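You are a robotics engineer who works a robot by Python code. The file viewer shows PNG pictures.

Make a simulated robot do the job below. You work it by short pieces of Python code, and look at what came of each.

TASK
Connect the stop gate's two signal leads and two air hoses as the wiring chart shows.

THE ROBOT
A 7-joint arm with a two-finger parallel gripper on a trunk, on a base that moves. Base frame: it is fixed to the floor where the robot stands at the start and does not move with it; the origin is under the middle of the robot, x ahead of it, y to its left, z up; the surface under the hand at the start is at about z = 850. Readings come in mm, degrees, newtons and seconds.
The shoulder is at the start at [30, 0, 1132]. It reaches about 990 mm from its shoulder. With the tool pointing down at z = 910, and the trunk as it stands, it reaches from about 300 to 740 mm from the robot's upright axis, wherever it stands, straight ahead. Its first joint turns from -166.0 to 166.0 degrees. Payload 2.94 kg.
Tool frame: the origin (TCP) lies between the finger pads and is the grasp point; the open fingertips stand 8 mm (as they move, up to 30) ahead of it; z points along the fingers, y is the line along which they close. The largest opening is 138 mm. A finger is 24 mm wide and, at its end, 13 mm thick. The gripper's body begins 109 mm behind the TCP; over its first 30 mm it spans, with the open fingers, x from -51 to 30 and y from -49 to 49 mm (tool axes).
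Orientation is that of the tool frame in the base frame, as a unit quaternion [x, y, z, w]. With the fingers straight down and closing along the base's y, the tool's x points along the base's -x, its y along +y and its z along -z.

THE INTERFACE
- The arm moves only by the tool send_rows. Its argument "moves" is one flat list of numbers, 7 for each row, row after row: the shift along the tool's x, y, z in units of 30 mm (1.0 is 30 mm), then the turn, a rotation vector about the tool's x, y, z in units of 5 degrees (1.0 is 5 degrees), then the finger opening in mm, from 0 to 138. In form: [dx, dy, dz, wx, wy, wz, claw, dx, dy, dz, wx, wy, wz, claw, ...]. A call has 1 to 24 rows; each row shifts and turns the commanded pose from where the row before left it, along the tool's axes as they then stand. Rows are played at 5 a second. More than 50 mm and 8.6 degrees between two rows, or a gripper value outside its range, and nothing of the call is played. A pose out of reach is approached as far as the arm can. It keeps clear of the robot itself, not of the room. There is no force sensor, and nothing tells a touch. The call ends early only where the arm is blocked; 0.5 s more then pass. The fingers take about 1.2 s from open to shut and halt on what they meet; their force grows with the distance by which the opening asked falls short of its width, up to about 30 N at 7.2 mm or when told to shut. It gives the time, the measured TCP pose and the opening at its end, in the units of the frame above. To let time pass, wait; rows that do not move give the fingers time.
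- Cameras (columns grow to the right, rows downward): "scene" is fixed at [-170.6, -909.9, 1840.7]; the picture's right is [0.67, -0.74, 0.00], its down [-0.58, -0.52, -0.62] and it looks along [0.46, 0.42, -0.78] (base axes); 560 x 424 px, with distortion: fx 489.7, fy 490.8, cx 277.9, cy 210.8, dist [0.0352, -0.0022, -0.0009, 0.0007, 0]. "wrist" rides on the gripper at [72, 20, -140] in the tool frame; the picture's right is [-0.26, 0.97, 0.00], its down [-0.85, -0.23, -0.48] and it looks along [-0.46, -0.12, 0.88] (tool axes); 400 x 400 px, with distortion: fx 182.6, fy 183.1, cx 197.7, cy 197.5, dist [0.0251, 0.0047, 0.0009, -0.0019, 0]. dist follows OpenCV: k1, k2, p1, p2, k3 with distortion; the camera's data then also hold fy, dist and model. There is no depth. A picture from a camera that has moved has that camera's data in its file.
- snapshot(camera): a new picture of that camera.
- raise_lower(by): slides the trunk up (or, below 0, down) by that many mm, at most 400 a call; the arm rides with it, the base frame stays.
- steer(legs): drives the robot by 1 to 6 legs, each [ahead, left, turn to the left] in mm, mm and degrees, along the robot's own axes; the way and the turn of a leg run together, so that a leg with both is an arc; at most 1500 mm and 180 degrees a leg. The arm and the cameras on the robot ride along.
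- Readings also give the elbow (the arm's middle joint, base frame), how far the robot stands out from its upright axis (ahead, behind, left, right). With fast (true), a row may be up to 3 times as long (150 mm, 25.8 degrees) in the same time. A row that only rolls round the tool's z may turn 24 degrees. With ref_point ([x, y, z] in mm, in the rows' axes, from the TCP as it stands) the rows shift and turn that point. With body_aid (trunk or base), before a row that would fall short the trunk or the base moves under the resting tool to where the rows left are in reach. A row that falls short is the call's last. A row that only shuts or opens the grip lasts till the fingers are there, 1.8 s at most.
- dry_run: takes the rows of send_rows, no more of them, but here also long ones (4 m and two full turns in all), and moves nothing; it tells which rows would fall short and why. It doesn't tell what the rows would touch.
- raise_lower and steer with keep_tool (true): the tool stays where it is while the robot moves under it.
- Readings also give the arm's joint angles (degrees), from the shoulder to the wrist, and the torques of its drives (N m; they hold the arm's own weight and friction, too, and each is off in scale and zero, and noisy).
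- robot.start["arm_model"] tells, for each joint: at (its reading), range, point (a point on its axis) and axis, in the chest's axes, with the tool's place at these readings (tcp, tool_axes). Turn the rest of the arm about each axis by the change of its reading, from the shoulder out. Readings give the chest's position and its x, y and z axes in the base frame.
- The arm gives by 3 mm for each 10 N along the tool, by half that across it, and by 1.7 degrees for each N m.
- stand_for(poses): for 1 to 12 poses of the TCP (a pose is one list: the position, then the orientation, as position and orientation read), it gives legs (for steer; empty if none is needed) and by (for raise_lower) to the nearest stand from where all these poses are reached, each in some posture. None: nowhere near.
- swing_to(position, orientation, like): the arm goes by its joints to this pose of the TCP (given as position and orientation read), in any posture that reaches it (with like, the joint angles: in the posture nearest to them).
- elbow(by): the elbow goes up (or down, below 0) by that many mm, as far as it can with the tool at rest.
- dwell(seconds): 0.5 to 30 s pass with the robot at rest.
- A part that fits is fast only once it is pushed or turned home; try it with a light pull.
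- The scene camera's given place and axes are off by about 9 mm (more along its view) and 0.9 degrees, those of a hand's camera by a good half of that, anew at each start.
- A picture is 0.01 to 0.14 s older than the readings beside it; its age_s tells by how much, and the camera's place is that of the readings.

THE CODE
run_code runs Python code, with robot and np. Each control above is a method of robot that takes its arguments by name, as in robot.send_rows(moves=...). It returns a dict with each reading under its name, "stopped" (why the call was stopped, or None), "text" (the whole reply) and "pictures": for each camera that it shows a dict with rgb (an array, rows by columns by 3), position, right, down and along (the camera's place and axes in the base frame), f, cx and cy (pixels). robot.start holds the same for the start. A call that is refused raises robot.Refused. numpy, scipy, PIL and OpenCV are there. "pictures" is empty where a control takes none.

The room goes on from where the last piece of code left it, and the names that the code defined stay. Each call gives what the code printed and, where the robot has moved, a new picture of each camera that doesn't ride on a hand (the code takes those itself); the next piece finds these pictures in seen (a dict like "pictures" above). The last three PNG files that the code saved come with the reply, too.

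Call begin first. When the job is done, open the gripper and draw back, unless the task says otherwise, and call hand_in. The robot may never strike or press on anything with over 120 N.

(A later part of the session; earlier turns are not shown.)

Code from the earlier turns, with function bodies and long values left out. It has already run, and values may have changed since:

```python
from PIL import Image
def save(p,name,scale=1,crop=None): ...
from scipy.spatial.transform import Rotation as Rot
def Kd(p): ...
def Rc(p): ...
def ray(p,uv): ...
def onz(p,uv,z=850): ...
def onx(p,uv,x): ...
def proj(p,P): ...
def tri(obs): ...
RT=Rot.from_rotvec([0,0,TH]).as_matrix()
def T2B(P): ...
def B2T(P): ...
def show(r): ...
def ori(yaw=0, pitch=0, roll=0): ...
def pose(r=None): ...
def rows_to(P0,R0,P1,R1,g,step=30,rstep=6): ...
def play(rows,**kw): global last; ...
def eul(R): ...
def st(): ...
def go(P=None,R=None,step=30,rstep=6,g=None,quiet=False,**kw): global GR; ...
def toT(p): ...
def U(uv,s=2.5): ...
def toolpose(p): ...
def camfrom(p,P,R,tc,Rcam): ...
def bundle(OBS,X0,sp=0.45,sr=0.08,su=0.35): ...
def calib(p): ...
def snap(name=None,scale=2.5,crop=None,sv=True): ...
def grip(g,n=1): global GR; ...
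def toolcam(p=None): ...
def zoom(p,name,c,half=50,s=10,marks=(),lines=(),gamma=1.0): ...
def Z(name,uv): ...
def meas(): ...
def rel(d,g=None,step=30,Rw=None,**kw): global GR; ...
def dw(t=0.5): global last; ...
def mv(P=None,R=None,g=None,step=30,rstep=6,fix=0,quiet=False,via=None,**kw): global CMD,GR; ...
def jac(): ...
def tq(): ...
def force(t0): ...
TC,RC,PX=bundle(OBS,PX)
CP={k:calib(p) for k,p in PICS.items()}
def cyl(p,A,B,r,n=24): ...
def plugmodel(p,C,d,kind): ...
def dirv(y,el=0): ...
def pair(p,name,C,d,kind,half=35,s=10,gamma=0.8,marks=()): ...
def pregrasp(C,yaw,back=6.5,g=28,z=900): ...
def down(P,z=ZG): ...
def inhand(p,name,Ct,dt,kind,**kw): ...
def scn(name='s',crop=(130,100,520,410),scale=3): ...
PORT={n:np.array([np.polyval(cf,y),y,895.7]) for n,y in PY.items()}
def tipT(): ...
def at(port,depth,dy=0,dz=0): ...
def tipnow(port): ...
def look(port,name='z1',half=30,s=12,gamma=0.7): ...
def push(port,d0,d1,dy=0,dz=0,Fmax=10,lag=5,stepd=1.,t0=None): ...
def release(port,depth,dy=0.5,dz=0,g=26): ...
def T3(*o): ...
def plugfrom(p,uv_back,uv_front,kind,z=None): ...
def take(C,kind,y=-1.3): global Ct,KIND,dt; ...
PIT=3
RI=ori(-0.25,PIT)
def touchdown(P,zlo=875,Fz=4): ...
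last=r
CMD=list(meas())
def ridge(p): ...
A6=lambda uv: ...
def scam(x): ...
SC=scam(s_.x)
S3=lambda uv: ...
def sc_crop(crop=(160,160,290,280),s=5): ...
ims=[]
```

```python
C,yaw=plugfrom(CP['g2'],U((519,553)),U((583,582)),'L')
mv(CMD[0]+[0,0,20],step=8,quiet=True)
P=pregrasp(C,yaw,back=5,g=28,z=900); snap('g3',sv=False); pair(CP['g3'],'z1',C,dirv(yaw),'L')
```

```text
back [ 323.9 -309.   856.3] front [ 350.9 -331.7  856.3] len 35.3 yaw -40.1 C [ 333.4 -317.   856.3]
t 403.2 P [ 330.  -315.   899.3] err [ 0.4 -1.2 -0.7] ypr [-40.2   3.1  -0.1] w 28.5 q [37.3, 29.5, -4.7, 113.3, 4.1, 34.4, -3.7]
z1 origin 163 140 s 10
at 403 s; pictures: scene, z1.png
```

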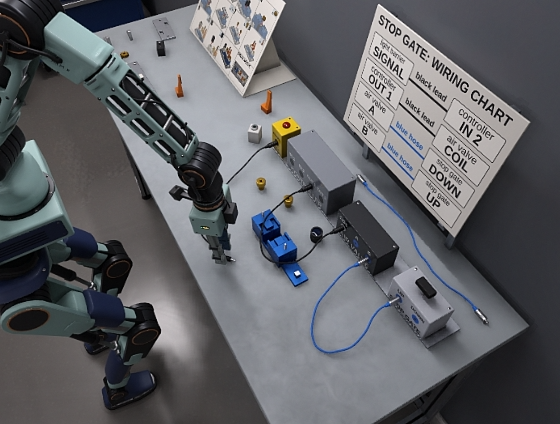

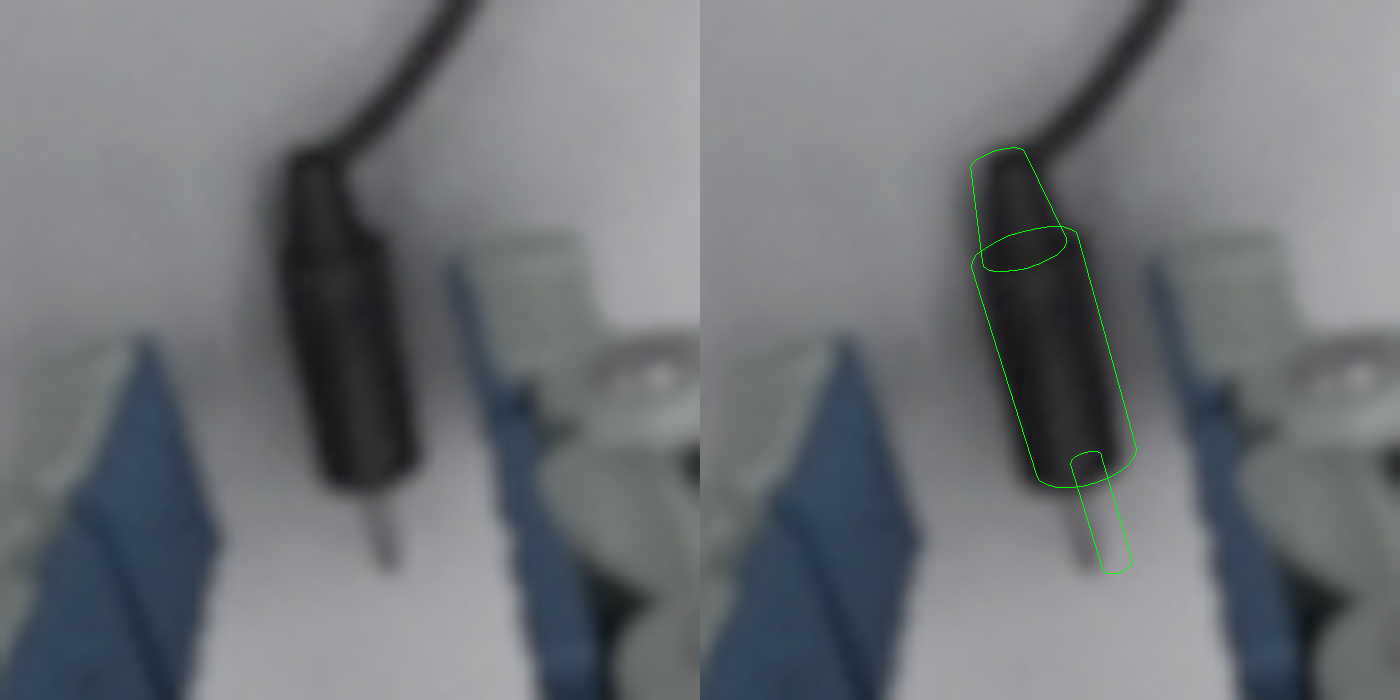

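```python
C,yaw=plugfrom(CP['g3'],Z('z1',(332,247)),Z('z1',(388,568)),'L')
P=pregrasp(C,yaw,back=5,g=26,z=895); t0=touchdown(P)
snap('g3',sv=False); pair(CP['g3'],'z1',C,dirv(yaw),'L')
mv(CMD[0]+[0,0,0.7],quiet=True); grip(9); take(C,'L')
```

```text
back [ 324.3 -308.2  856.3] front [ 351.3 -336.4  856.3] len 39.0 yaw -46.3 C [ 332.9 -317.2  856.3]
t 404.2 P [ 329.3 -313.7  894.9] err [-0.2 -0.1 -0.1] ypr [-46.    3.   -0.1] w 26.0 q [35.7, 30.0, -6.4, 113.5, 5.2, 33.7, 1.4]
881.0 [ 329.1 -314.   879.3] [ 0.4 -0.4 -1.8]
880.0 [ 329.1 -313.9  879.3] [-1.  -1.1  2.9]
879.0 [ 329.2 -313.8  879.2] [-0.8 -0.   5.5]
z1 origin 163 150 s 10
w 12.8 Ct [-3.7 -1.3 22.3] dt [-0.999, 0.0, 0.051] [ 330.  -313.3  878.3]
t 410.6 P [ 328.6 -312.3  902.9] err [-0.8  1.3 -1.8] ypr [-46.5   3.    0. ] w 12.8 q [35.2, 29.0, -6.8, 113.4, 5.1, 35.0, 2.0]
z2 origin 167 156 s 12
at 411 s; pictures: scene, z1.png, z2.png
```

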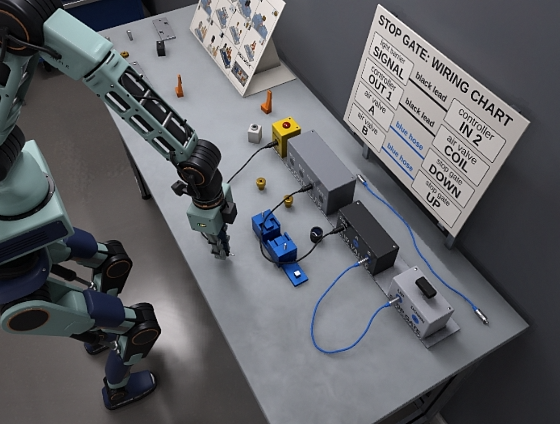

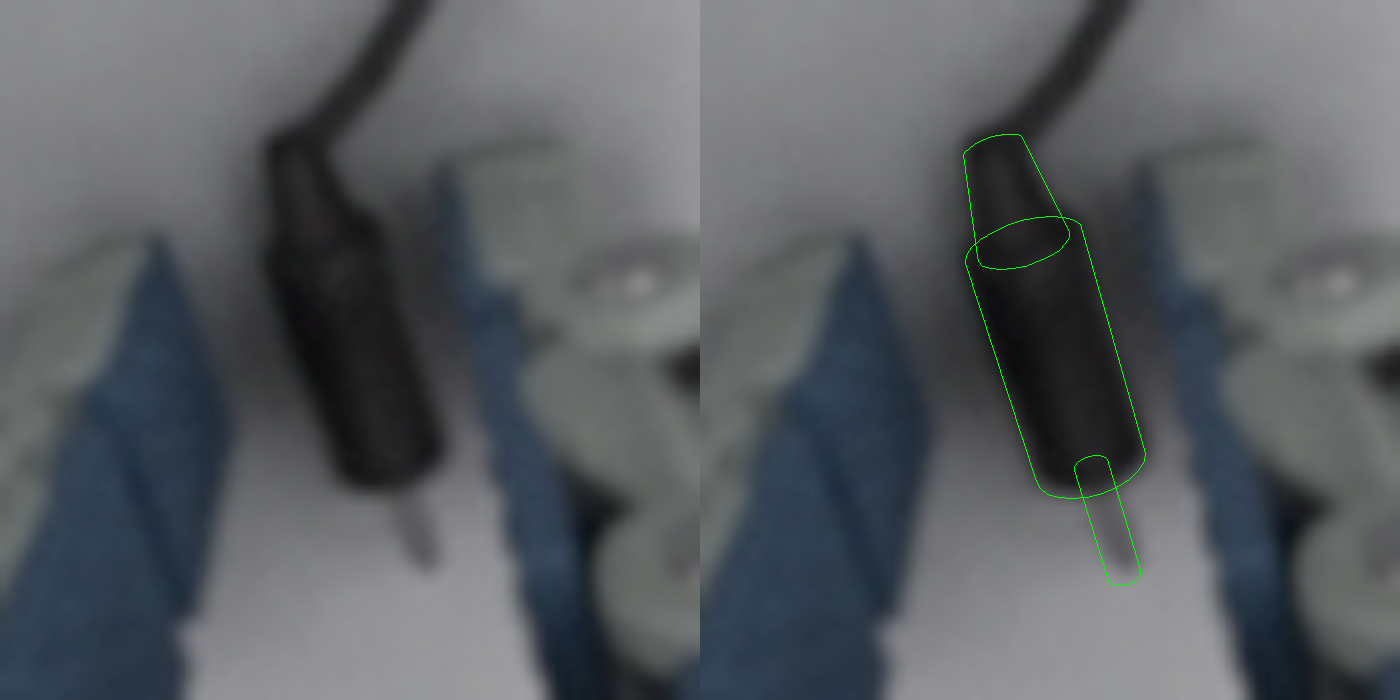

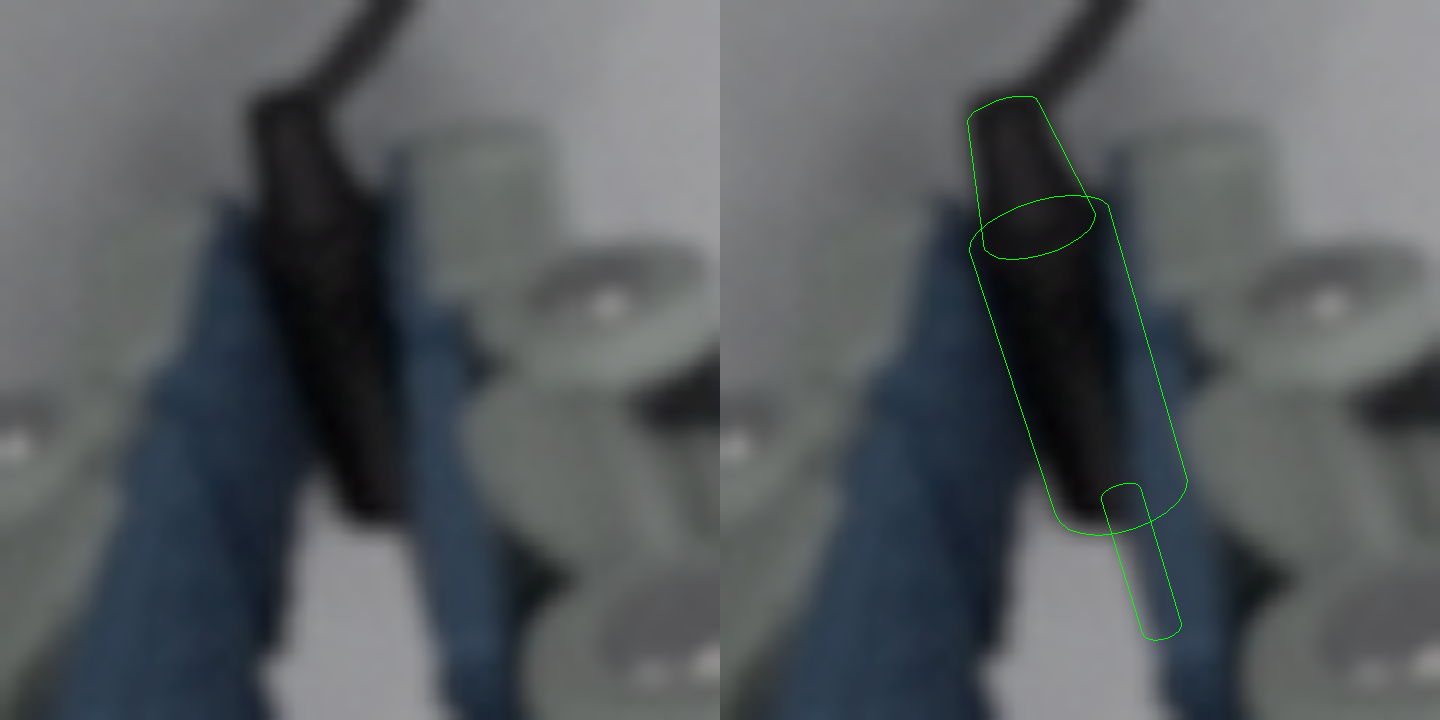

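```python
Ct=np.array([-3.1,-1.3,22.2])
mv([450,-240,985],ori(15,PIT),via=[([335,-290,960],ori(-35,PIT)),([380,-255,985],ori(0,PIT))],step=12,rstep=4); scn('s1',(150,110,350,290),5)
mv([555,-212,975],ori(5,PIT),step=10); scn('s2',(150,110,350,290),5); snap('w1')
```

```text
t 415.2 P [ 449.6 -240.   984.6] err [-0.4  0.  -0.4] ypr [14.6  3.  -0. ] w 12.8 q [33.3, 29.3, 7.9, 96.0, -2.5, 52.6, -38.8]
t 417.9 P [ 556.  -211.6  974.6] err [ 1.   0.4 -0.4] ypr [5.1 3.2 0.1] w 12.8 q [23.4, 42.6, 5.4, 74.4, -2.7, 60.3, -22.7]
at 418 s; pictures: scene, s1.png, s2.png, w1.png
```

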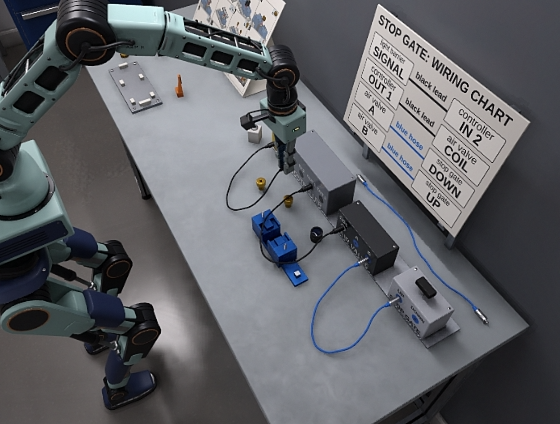

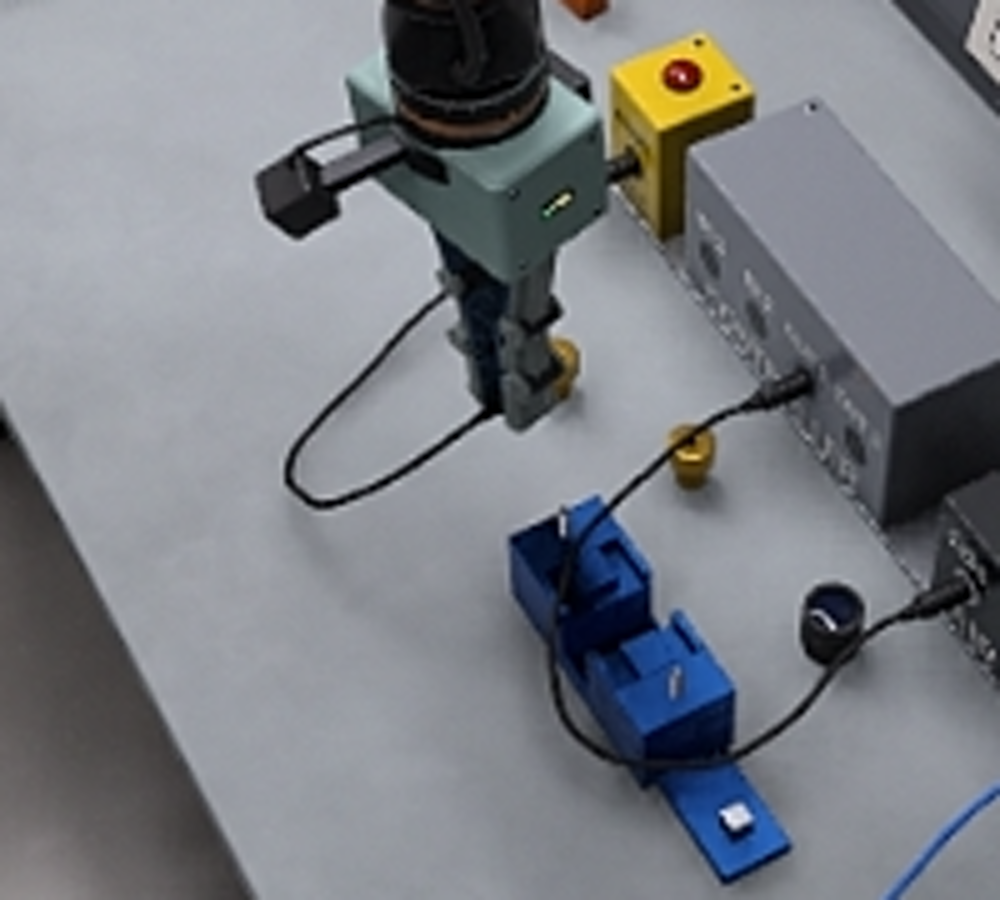

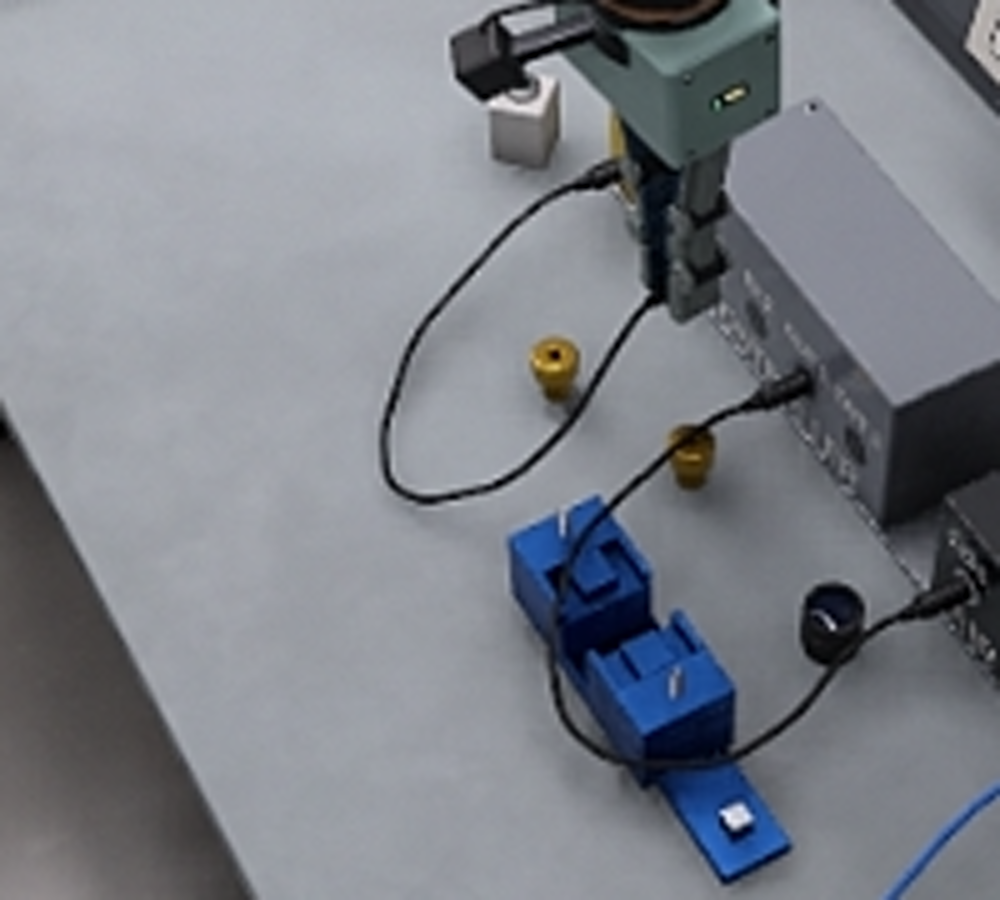

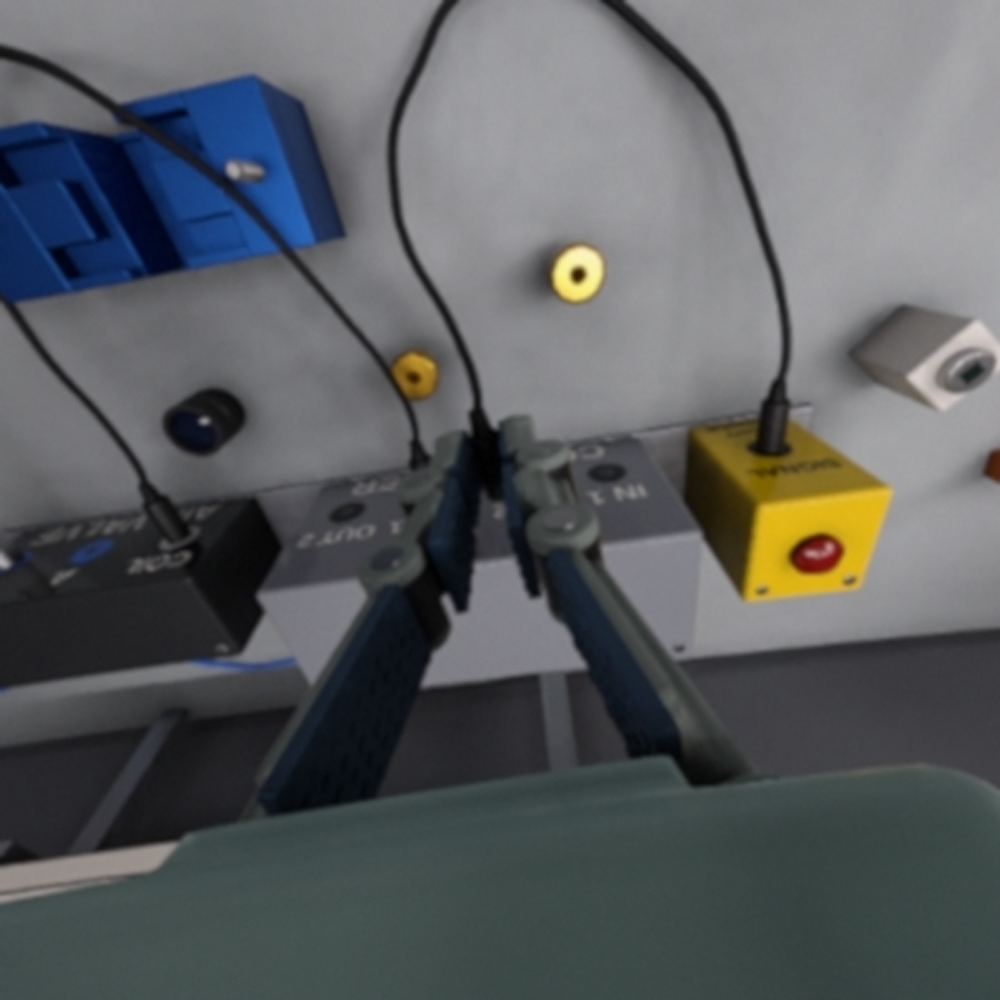

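```python
print((proj(CP['w1'],[PORT['IN1'],PORT['OUT2'],PX['b1'],PX['b2'],PORT['A']])+.5)*2.5-.5)
mv(at('IN2',-12,0,5),RI,step=8,fix=1,quiet=True)
mv(at('IN2',-5,0,-0.3),RI,step=6,fix=2); look('IN2','z1'); snap('w1')
```

```text
[[607.  471.4]
 [346.5 511.2]
 [577.7 272.2]
 [413.7 375.7]
 [ 90.3 550.4]]
t 422.0 P [ 571.1 -205.1  918.8] err [ 1.2 -0.5  1.4] ypr [-0.1  3.3 -0.1] w 12.8 q [21.1, 48.4, 3.7, 73.8, -2.3, 54.8, -16.7]
z1 origin 169 163 s 12
tip-port [-3.7 -0.5  1.2]
at 422 s; pictures: scene, z1.png, w1.png
```

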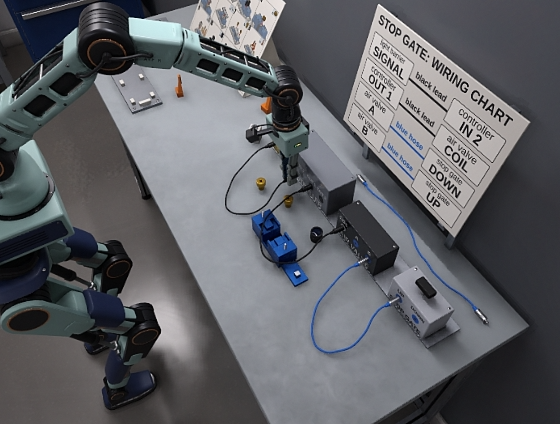

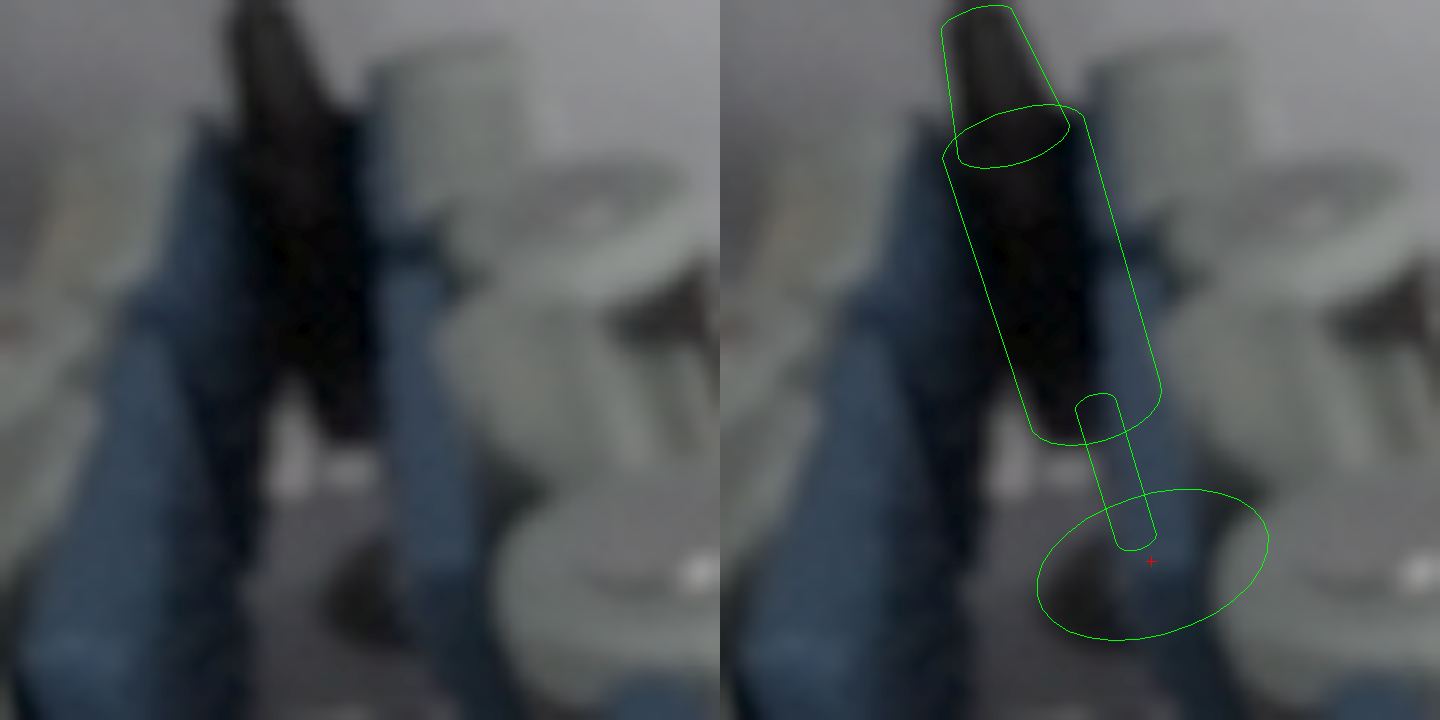

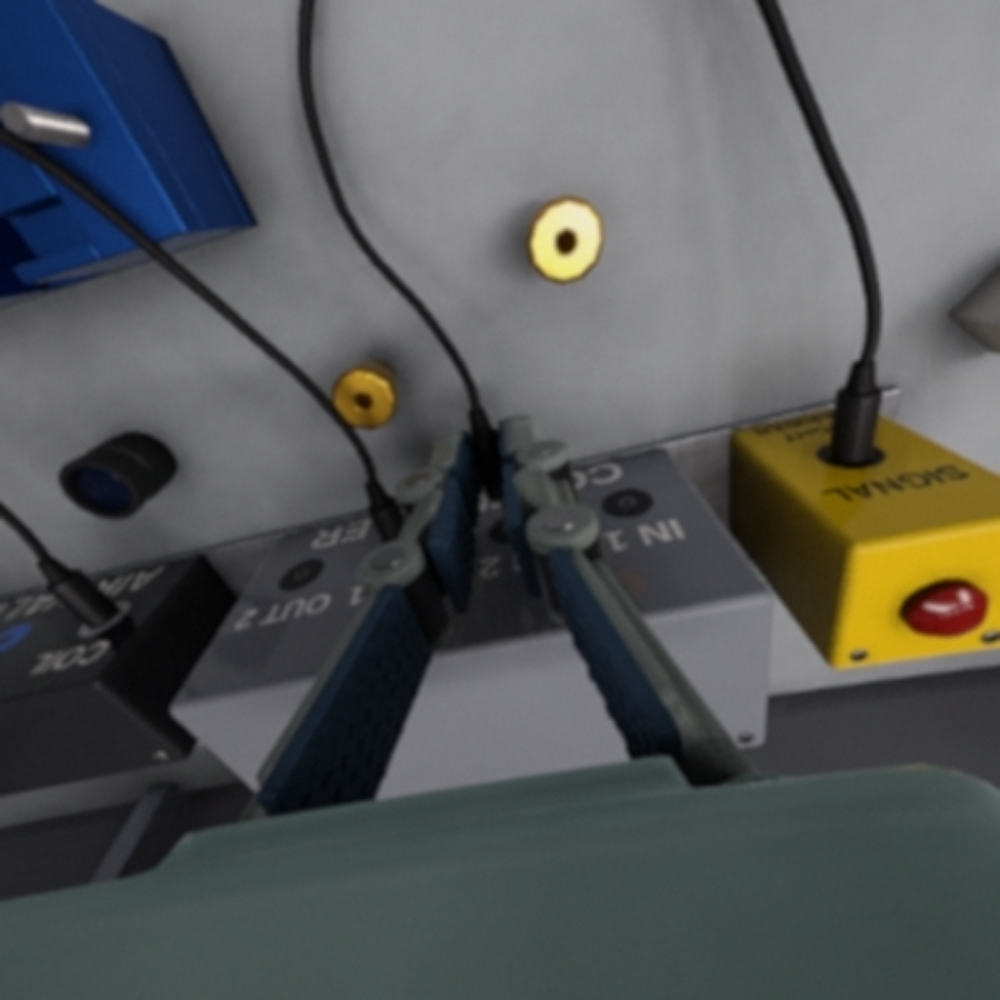

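```python
t0=push('IN2',-2,24,dy=0,dz=-0.5,Fmax=16,lag=9); look('IN2','z2')
```

```text
-2.0 tip [-1.1 -0.4 -0.9] F [ 0.1 -0.2 -0.1] ypr [-0.1  3.3 -0. ] w 12.8
-1.0 tip [-0.8  0.3 -0.7] F [ 0.4 -0.2 -0.2] ypr [-0.1  3.3 -0. ] w 12.8
0.0 tip [ 0.6 -0.8 -1.2] F [ 0.4 -0.4 -0.5] ypr [-0.1  3.3 -0. ] w 12.8
1.0 tip [1.6 0.2 0.3] F [ 0.5 -0.3  0. ] ypr [-0.1  3.3 -0. ] w 12.8
2.0 tip [ 1.2 -1.1 -0.8] F [ 0.3 -0.2 -0.6] ypr [-0.1  3.3 -0. ] w 12.8
3.0 tip [ 3.5 -1.8 -0.1] F [-1.6 -0.7  1.6] ypr [-0.2  3.3 -0.1] w 12.8
4.0 tip [ 4.1 -1.7 -0.2] F [-1.9 -1.3  1.8] ypr [-0.1  3.3 -0.1] w 12.8
5.0 tip [ 4.7 -0.4 -1. ] F [-2.  -1.1  1.7] ypr [-0.2  3.3 -0.1] w 12.8
6.0 tip [4.3 0.3 0.3] F [-4.3 -0.1  2.2] ypr [-0.1  3.3 -0. ] w 12.8
7.0 tip [ 6.3 -0.3 -0.3] F [-2.7  0.4  2.2] ypr [ 0.1  3.3 -0.2] w 12.8
8.0 tip [ 6.8 -0.1 -1. ] F [-3.3 -0.1  1.1] ypr [ 0.   3.1 -0.1] w 12.8
9.0 tip [ 8.6 -0.4 -0.9] F [-5.2  0.2  2.6] ypr [ 0.   3.1 -0.1] w 12.8
10.0 tip [ 9.2 -0.4 -0.8] F [-6.3 -0.2  2.7] ypr [-0.1  2.9 -0.1] w 12.8
11.0 tip [ 8.6 -0.5 -0.6] F [-6.9 -0.3  2.6] ypr [-0.1  2.9 -0.1] w 12.8
12.0 tip [ 8.7 -0.5 -0.7] F [-8.  -0.2  4.6] ypr [-0.1  2.9 -0.1] w 12.8
13.0 tip [ 9.6 -0.5 -0.2] F [-9.5 -0.4  3.9] ypr [-0.1  2.9 -0.1] w 12.8
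14.0 tip [10.  -0.5 -0.3] F [-9.6 -0.3  2.4] ypr [-0.2  2.6 -0.1] w 12.8
15.0 tip [ 9.8 -0.2 -0.9] F [-11.4  -0.1   2.8] ypr [-0.3  2.5 -0.2] w 12.8
16.0 tip [12.6 -0.4 -0.3] F [-9.1  0.3  4. ] ypr [-0.2  2.7 -0.2] w 12.8
17.0 tip [13.6 -0.5  0.8] F [-9.1  0.1  2.2] ypr [-0.2  2.7 -0.2] w 12.8
18.0 tip [13.6 -0.5  0.8] F [-10.1  -0.1   2.6] ypr [-0.2  2.6 -0.1] w 12.8
19.0 tip [13.6 -0.5  0.8] F [-12.6   0.2   3.5] ypr [-0.2  2.6 -0.1] w 12.8
20.0 tip [13.9 -0.6  0.3] F [-12.1   0.3   2.9] ypr [-0.5  2.5 -0.3] w 12.8
21.0 tip [13.9 -0.5  0.3] F [-14.1   0.8   3. ] ypr [-0.2  2.5 -0.3] w 12.8
22.0 tip [13.9 -0.5  0.3] F [-14.7   0.2   3.6] ypr [-0.2  2.4 -0.2] w 12.8
23.0 tip [14.  -0.4  0.1] F [-16.8   0.9   5.6] ypr [-0.3  2.4 -0.2] w 12.8
z2 origin 169 163 s 12
tip-port [14.  -0.4  0.1]
at 433 s; pictures: scene, z2.png
```

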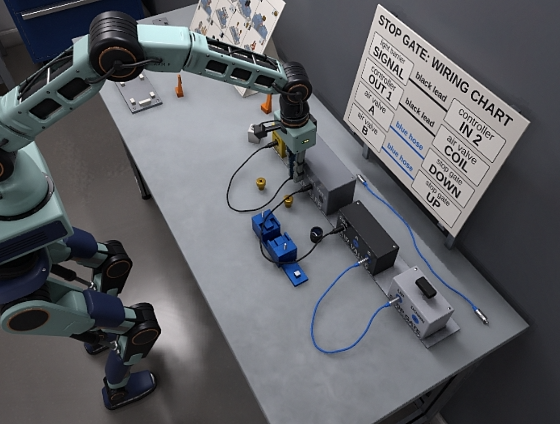

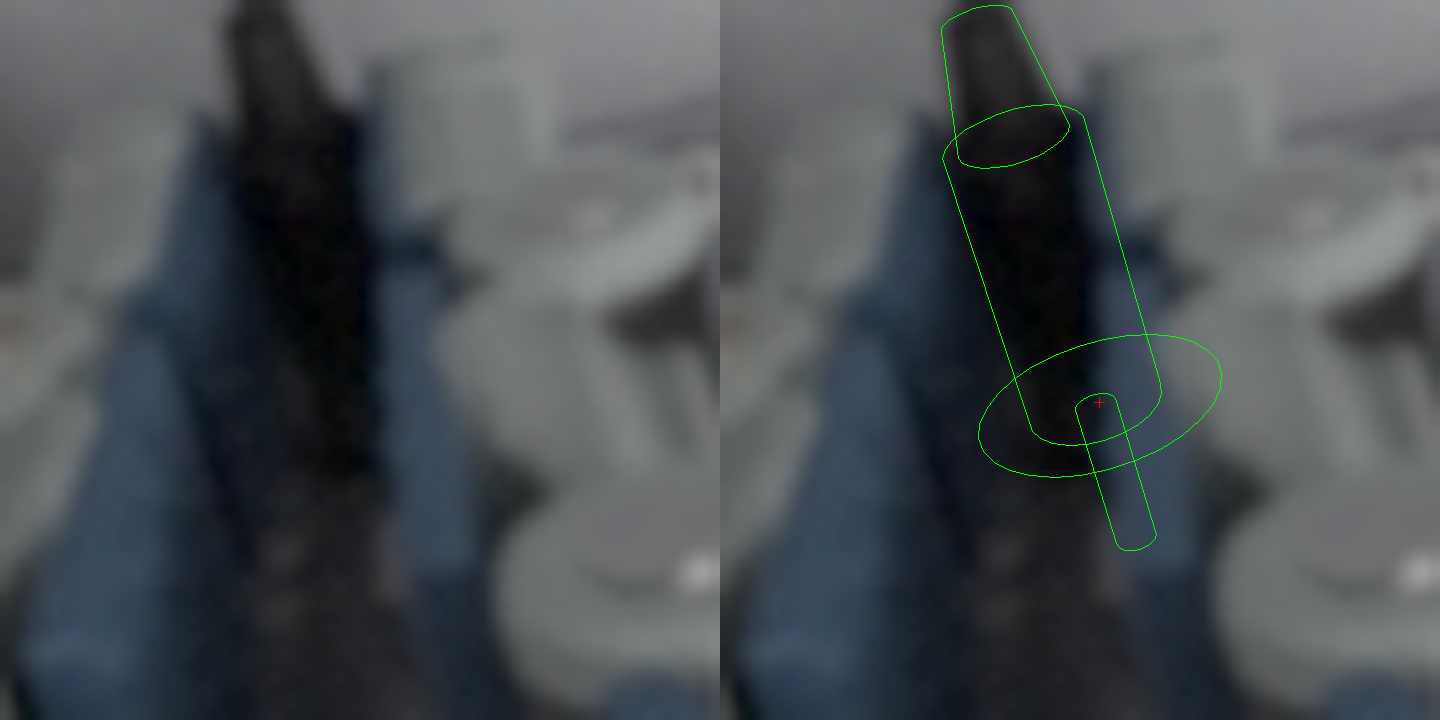

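```python
push('IN2',16,9,dy=-0.3,dz=-0.4,t0=t0,Fmax=100,lag=6,stepd=-2)
e=tipnow('IN2')
if e[0]>13:
    release('IN2',14,-0.3,-0.4,g=24)
    mv([540,-190,985],ori(0,15),g=100); snap('w1')
    mv([400,-100,1080],ori(0,0),g=60)
print('left front foot',onz(SC,U((366,492)),0),'table FL',onz(SC,U((182,98)),850))
q=Rot.from_matrix(RT@ori(-90,PIT)).as_quat()
s_=robot.stand_for(poses=[list(T2B([750,-720,878]))+list(q),list(T2B([750,-740,950]))+list(q)]); print(s_)
scn('s1',(0,150,560,424),2.5)
```

```text
16.0 tip [13.4 -0.4  0.2] F [-2.9 -1.3  1.3] ypr [-0.2  2.8 -0.3] w 12.8
14.0 tip [13.1 -1.1  0.2] F [-0.5 -0.9  2.4] ypr [-0.2  3.2 -0.3] w 12.8
12.0 tip [14.  -0.2  0.4] F [ 2.8 -1.8  2. ] ypr [-0.3  3.4 -0.3] w 12.8
10.0 tip [13.5 -0.2  0.6] F [ 6.2 -2.2  1.6] ypr [-0.2  3.8 -0.4] w 12.8
t 439.1 P [ 540.9 -189.7  985.3] err [0.9 0.3 0.3] ypr [-0.2 15.  -0.4] w 100.1 q [26.0, 31.3, 7.8, 94.3, 0.6, 40.3, -19.2]
t 440.9 P [ 399.   -98.7 1078.5] err [-1.   1.3 -1.5] ypr [-0.   0.3 -0.3] w 59.8 q [19.0, 10.6, 8.0, 106.6, -1.9, 62.6, -9.4]
left front foot [310.8 707.7   0. ] table FL [261.4 748.2 850. ]
{'stopped': None, 'text': 'legs: [[375.0, -1125.0, 0.0]]\nby: 0.0', 'legs': [[375.0, -1125.0, 0.0]], 'by': 0.0, 'pictures': {}}
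at 441 s; pictures: scene, w1.png, s1.png
```

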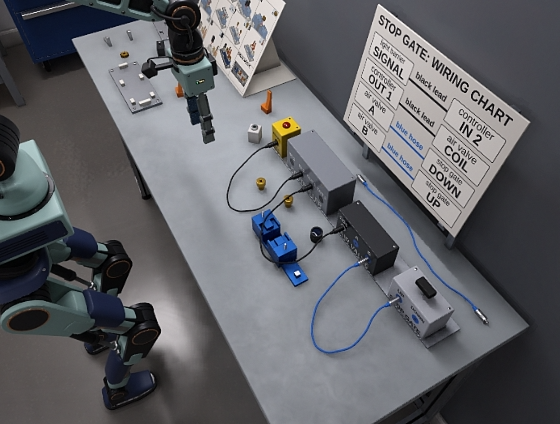

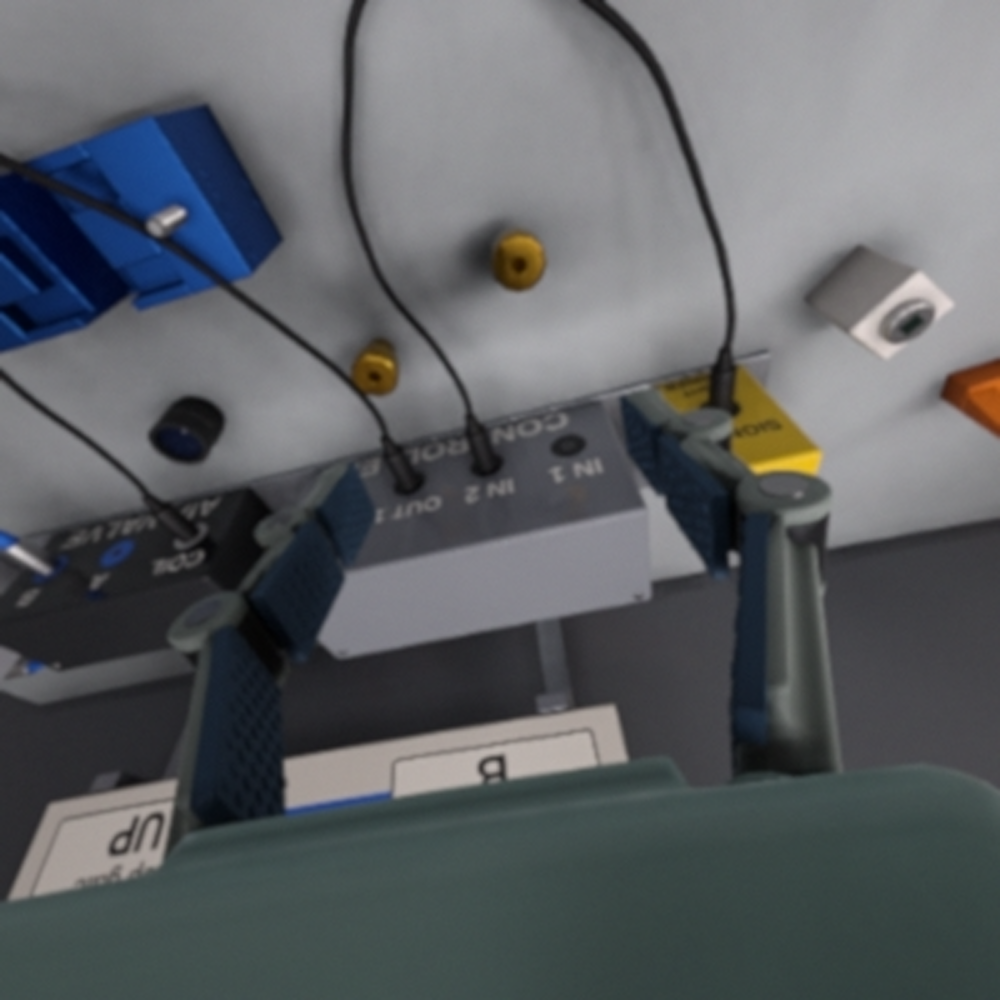

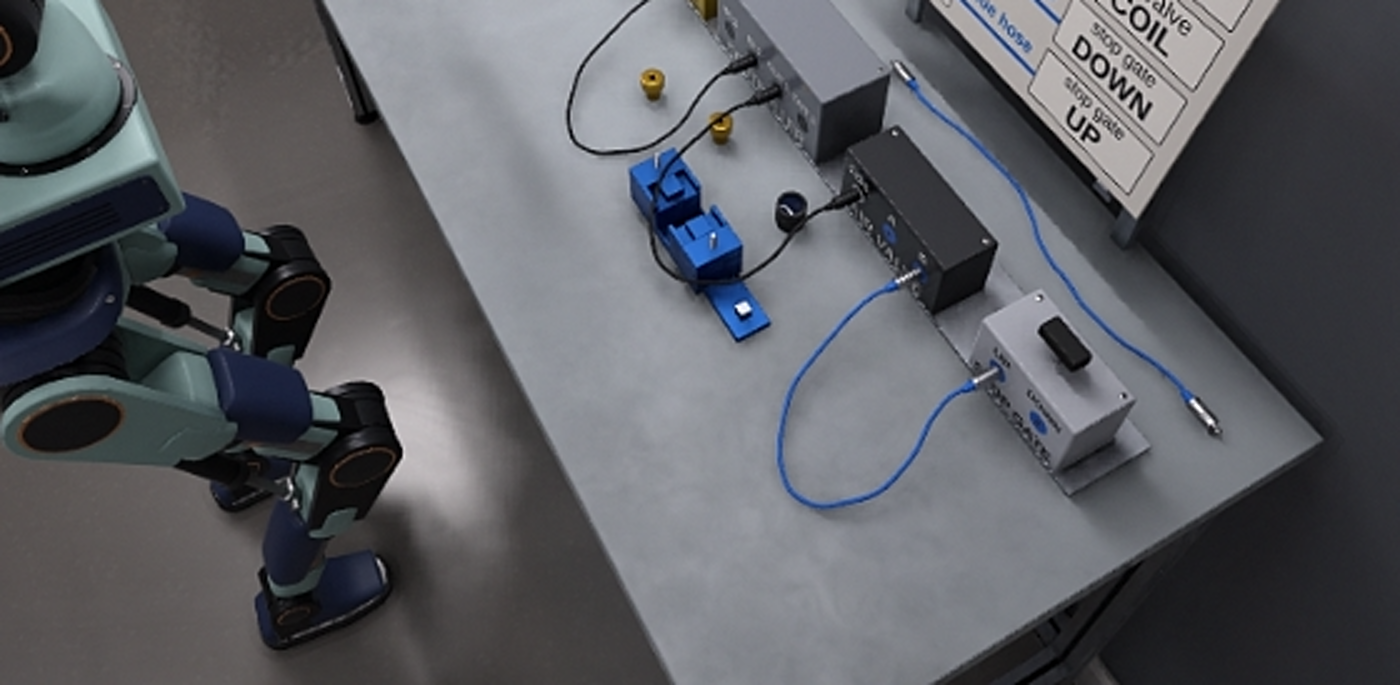

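```python
def drive(legs):
    global last,CMD
    r=robot.steer(legs=legs); last=r; CMD=list(meas())
    print('stop',r['stopped'],'t',r['clock'],'base',B2T([*r['robot x, y, heading'][:2],0]),r['robot x, y, heading'][2]+19,'tcp',CMD[0],eul(CMD[1]))
mv([330,-60,1150],ori(0,0),quiet=True)
drive([[-20,-600,0]])
mv([200,-900,1200],ori(-90,15),g=138,via=[([310,-750,1200],ori(-50,5))]); snap('w1')
mv([250,-900,1200],ori(-45,25)); snap('w2')
```

```text
stop None t 447.8 base [ -59.4 -612.1    0. ] 1.3999999999999986 tcp [ 321.1 -648.6 1145.5] [ 0.6  0.1 -0.2]
t 452.1 P [ 200.5 -902.5 1198.9] err [ 0.5 -2.5 -1.1] ypr [-90.   15.   -0.1] w 137.7 q [21.2, -11.1, -20.7, 110.9, -16.2, 70.3, 53.7]
t 455.2 P [ 250.4 -900.3 1199.6] err [ 0.4 -0.3 -0.4] ypr [-44.8  24.9  -0.2] w 137.7 q [-21.1, -28.2, -48.6, 117.5, -32.9, 60.4, 29.2]
at 455 s; pictures: scene, w1.png, w2.png
```

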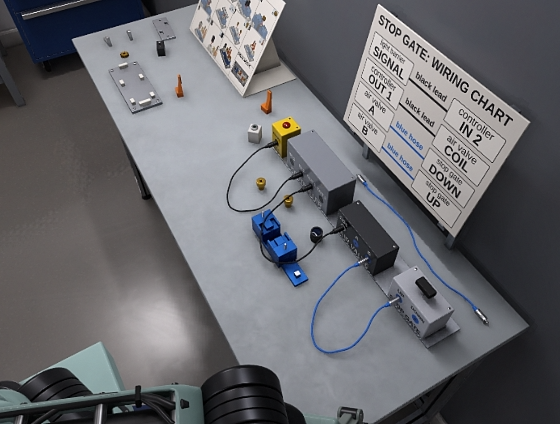

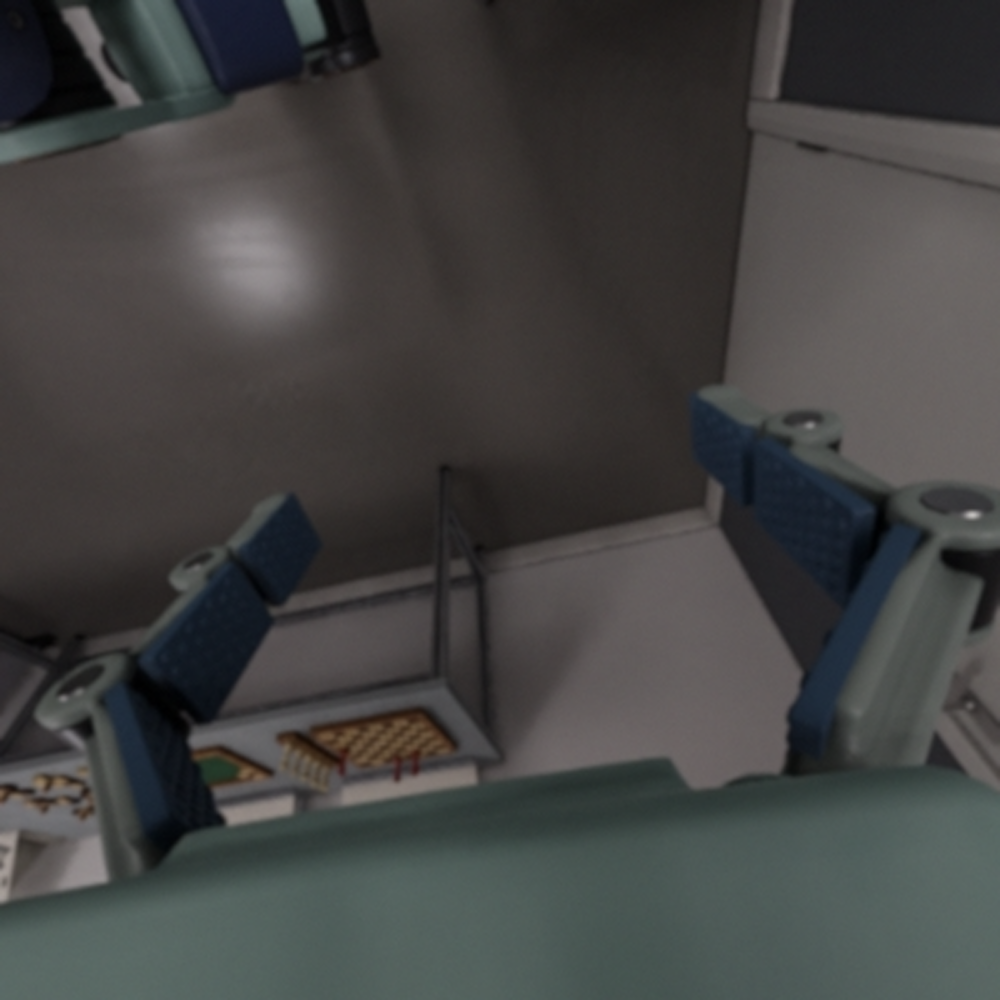

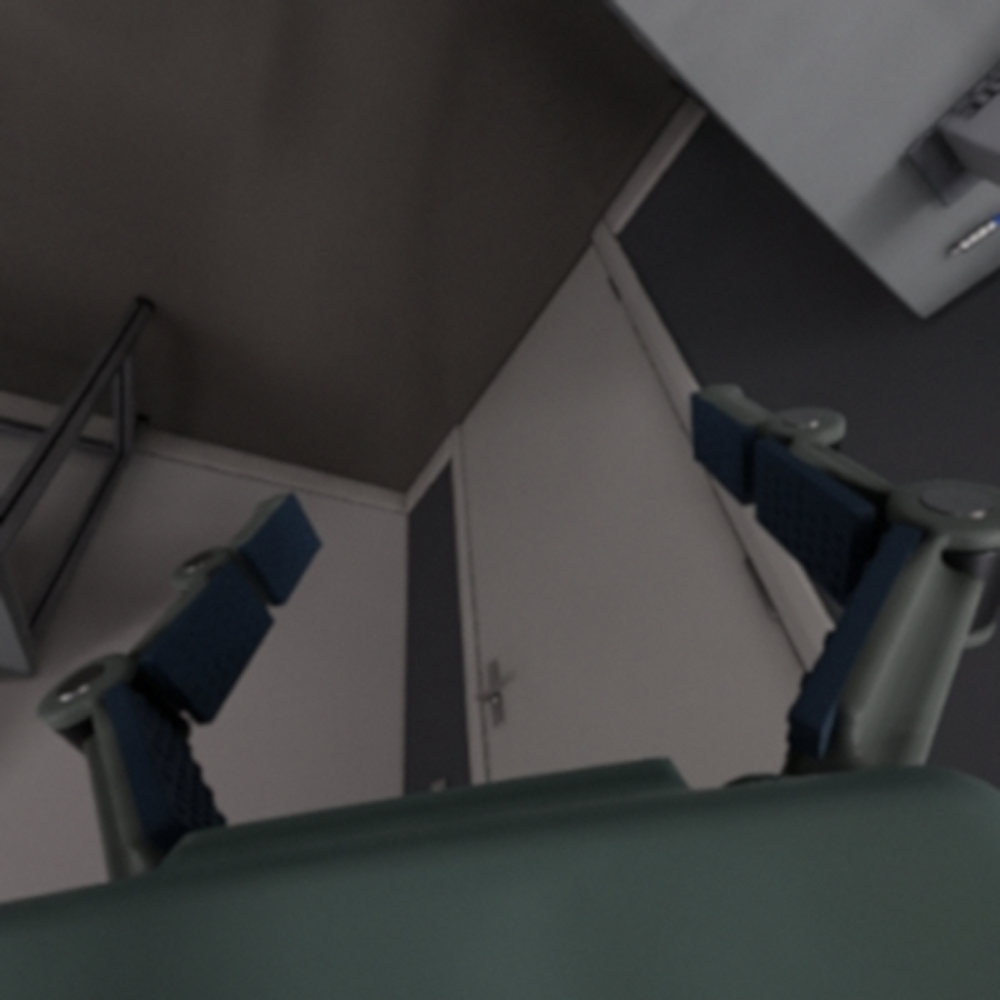

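```python
print('other table leg',onz(CP['w1'],U((444,468)),0),'wall',onz(CP['w1'],U((748,120)),0),onz(CP['w1'],U((705,505)),0))
mv([300,-480,1180],ori(-40,3),g=50)
drive([[0,-545,0]])
drive([[400,0,0]])
```

```text
other table leg [ -166.5 -1847.6     0. ] wall [  827.  -1083.2     0. ] [  815.1 -2375.6     0. ]
t 458.6 P [ 298.3 -480.7 1181.9] err [-1.7 -0.7  1.9] ypr [-40.   3.  -0.] w 50.4 q [-33.0, -6.1, -10.0, 108.1, -3.8, 76.7, 65.4]
stop None t 463.9 base [  -45.3 -1162.5     0. ] 1.6999999999999993 tcp [  314.4 -1029.6  1182.1] [-39.8   2.7   0.1]
stop None t 466.5 base [  359.5 -1147.2     0. ] 1.6999999999999993 tcp [  716.  -1014.8  1181.9] [-39.6   2.8   0.1]
at 466 s; pictures: scene
```

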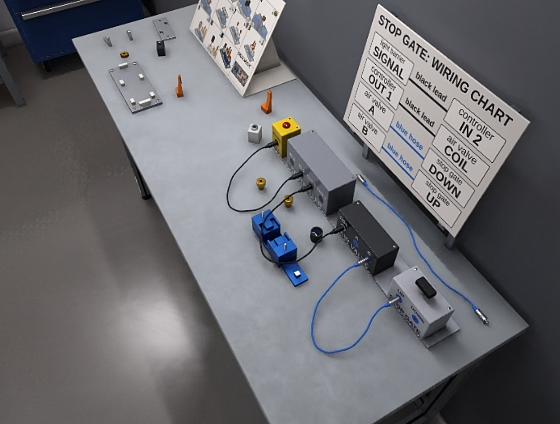

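```python
def ony(p,uv,y):
    o,r=ray(p,uv); return o+r*(y-o[1])/r[1]
print('chart top',ony(SC,U((1325,303)),-585),'bottom',ony(SC,U((1137,595)),-585))
mv([700,-790,1040],ori(20,5),g=100,via=[([660,-900,1150],ori(-10,3))],fix=1); snap('w1'); scn('s1',(330,150,560,424),4)
```

```text
chart top [ 803.1 -585.  1282.6] bottom [ 754.5 -585.   977.2]
t 469.7 P [ 701.3 -789.4 1040.3] err [1.3 0.6 0.3] ypr [20.   5.3 -0.2] w 100.5 q [-44.1, 16.9, 5.3, 105.1, -5.5, 53.8, 34.1]
at 470 s; pictures: scene, w1.png, s1.png
```

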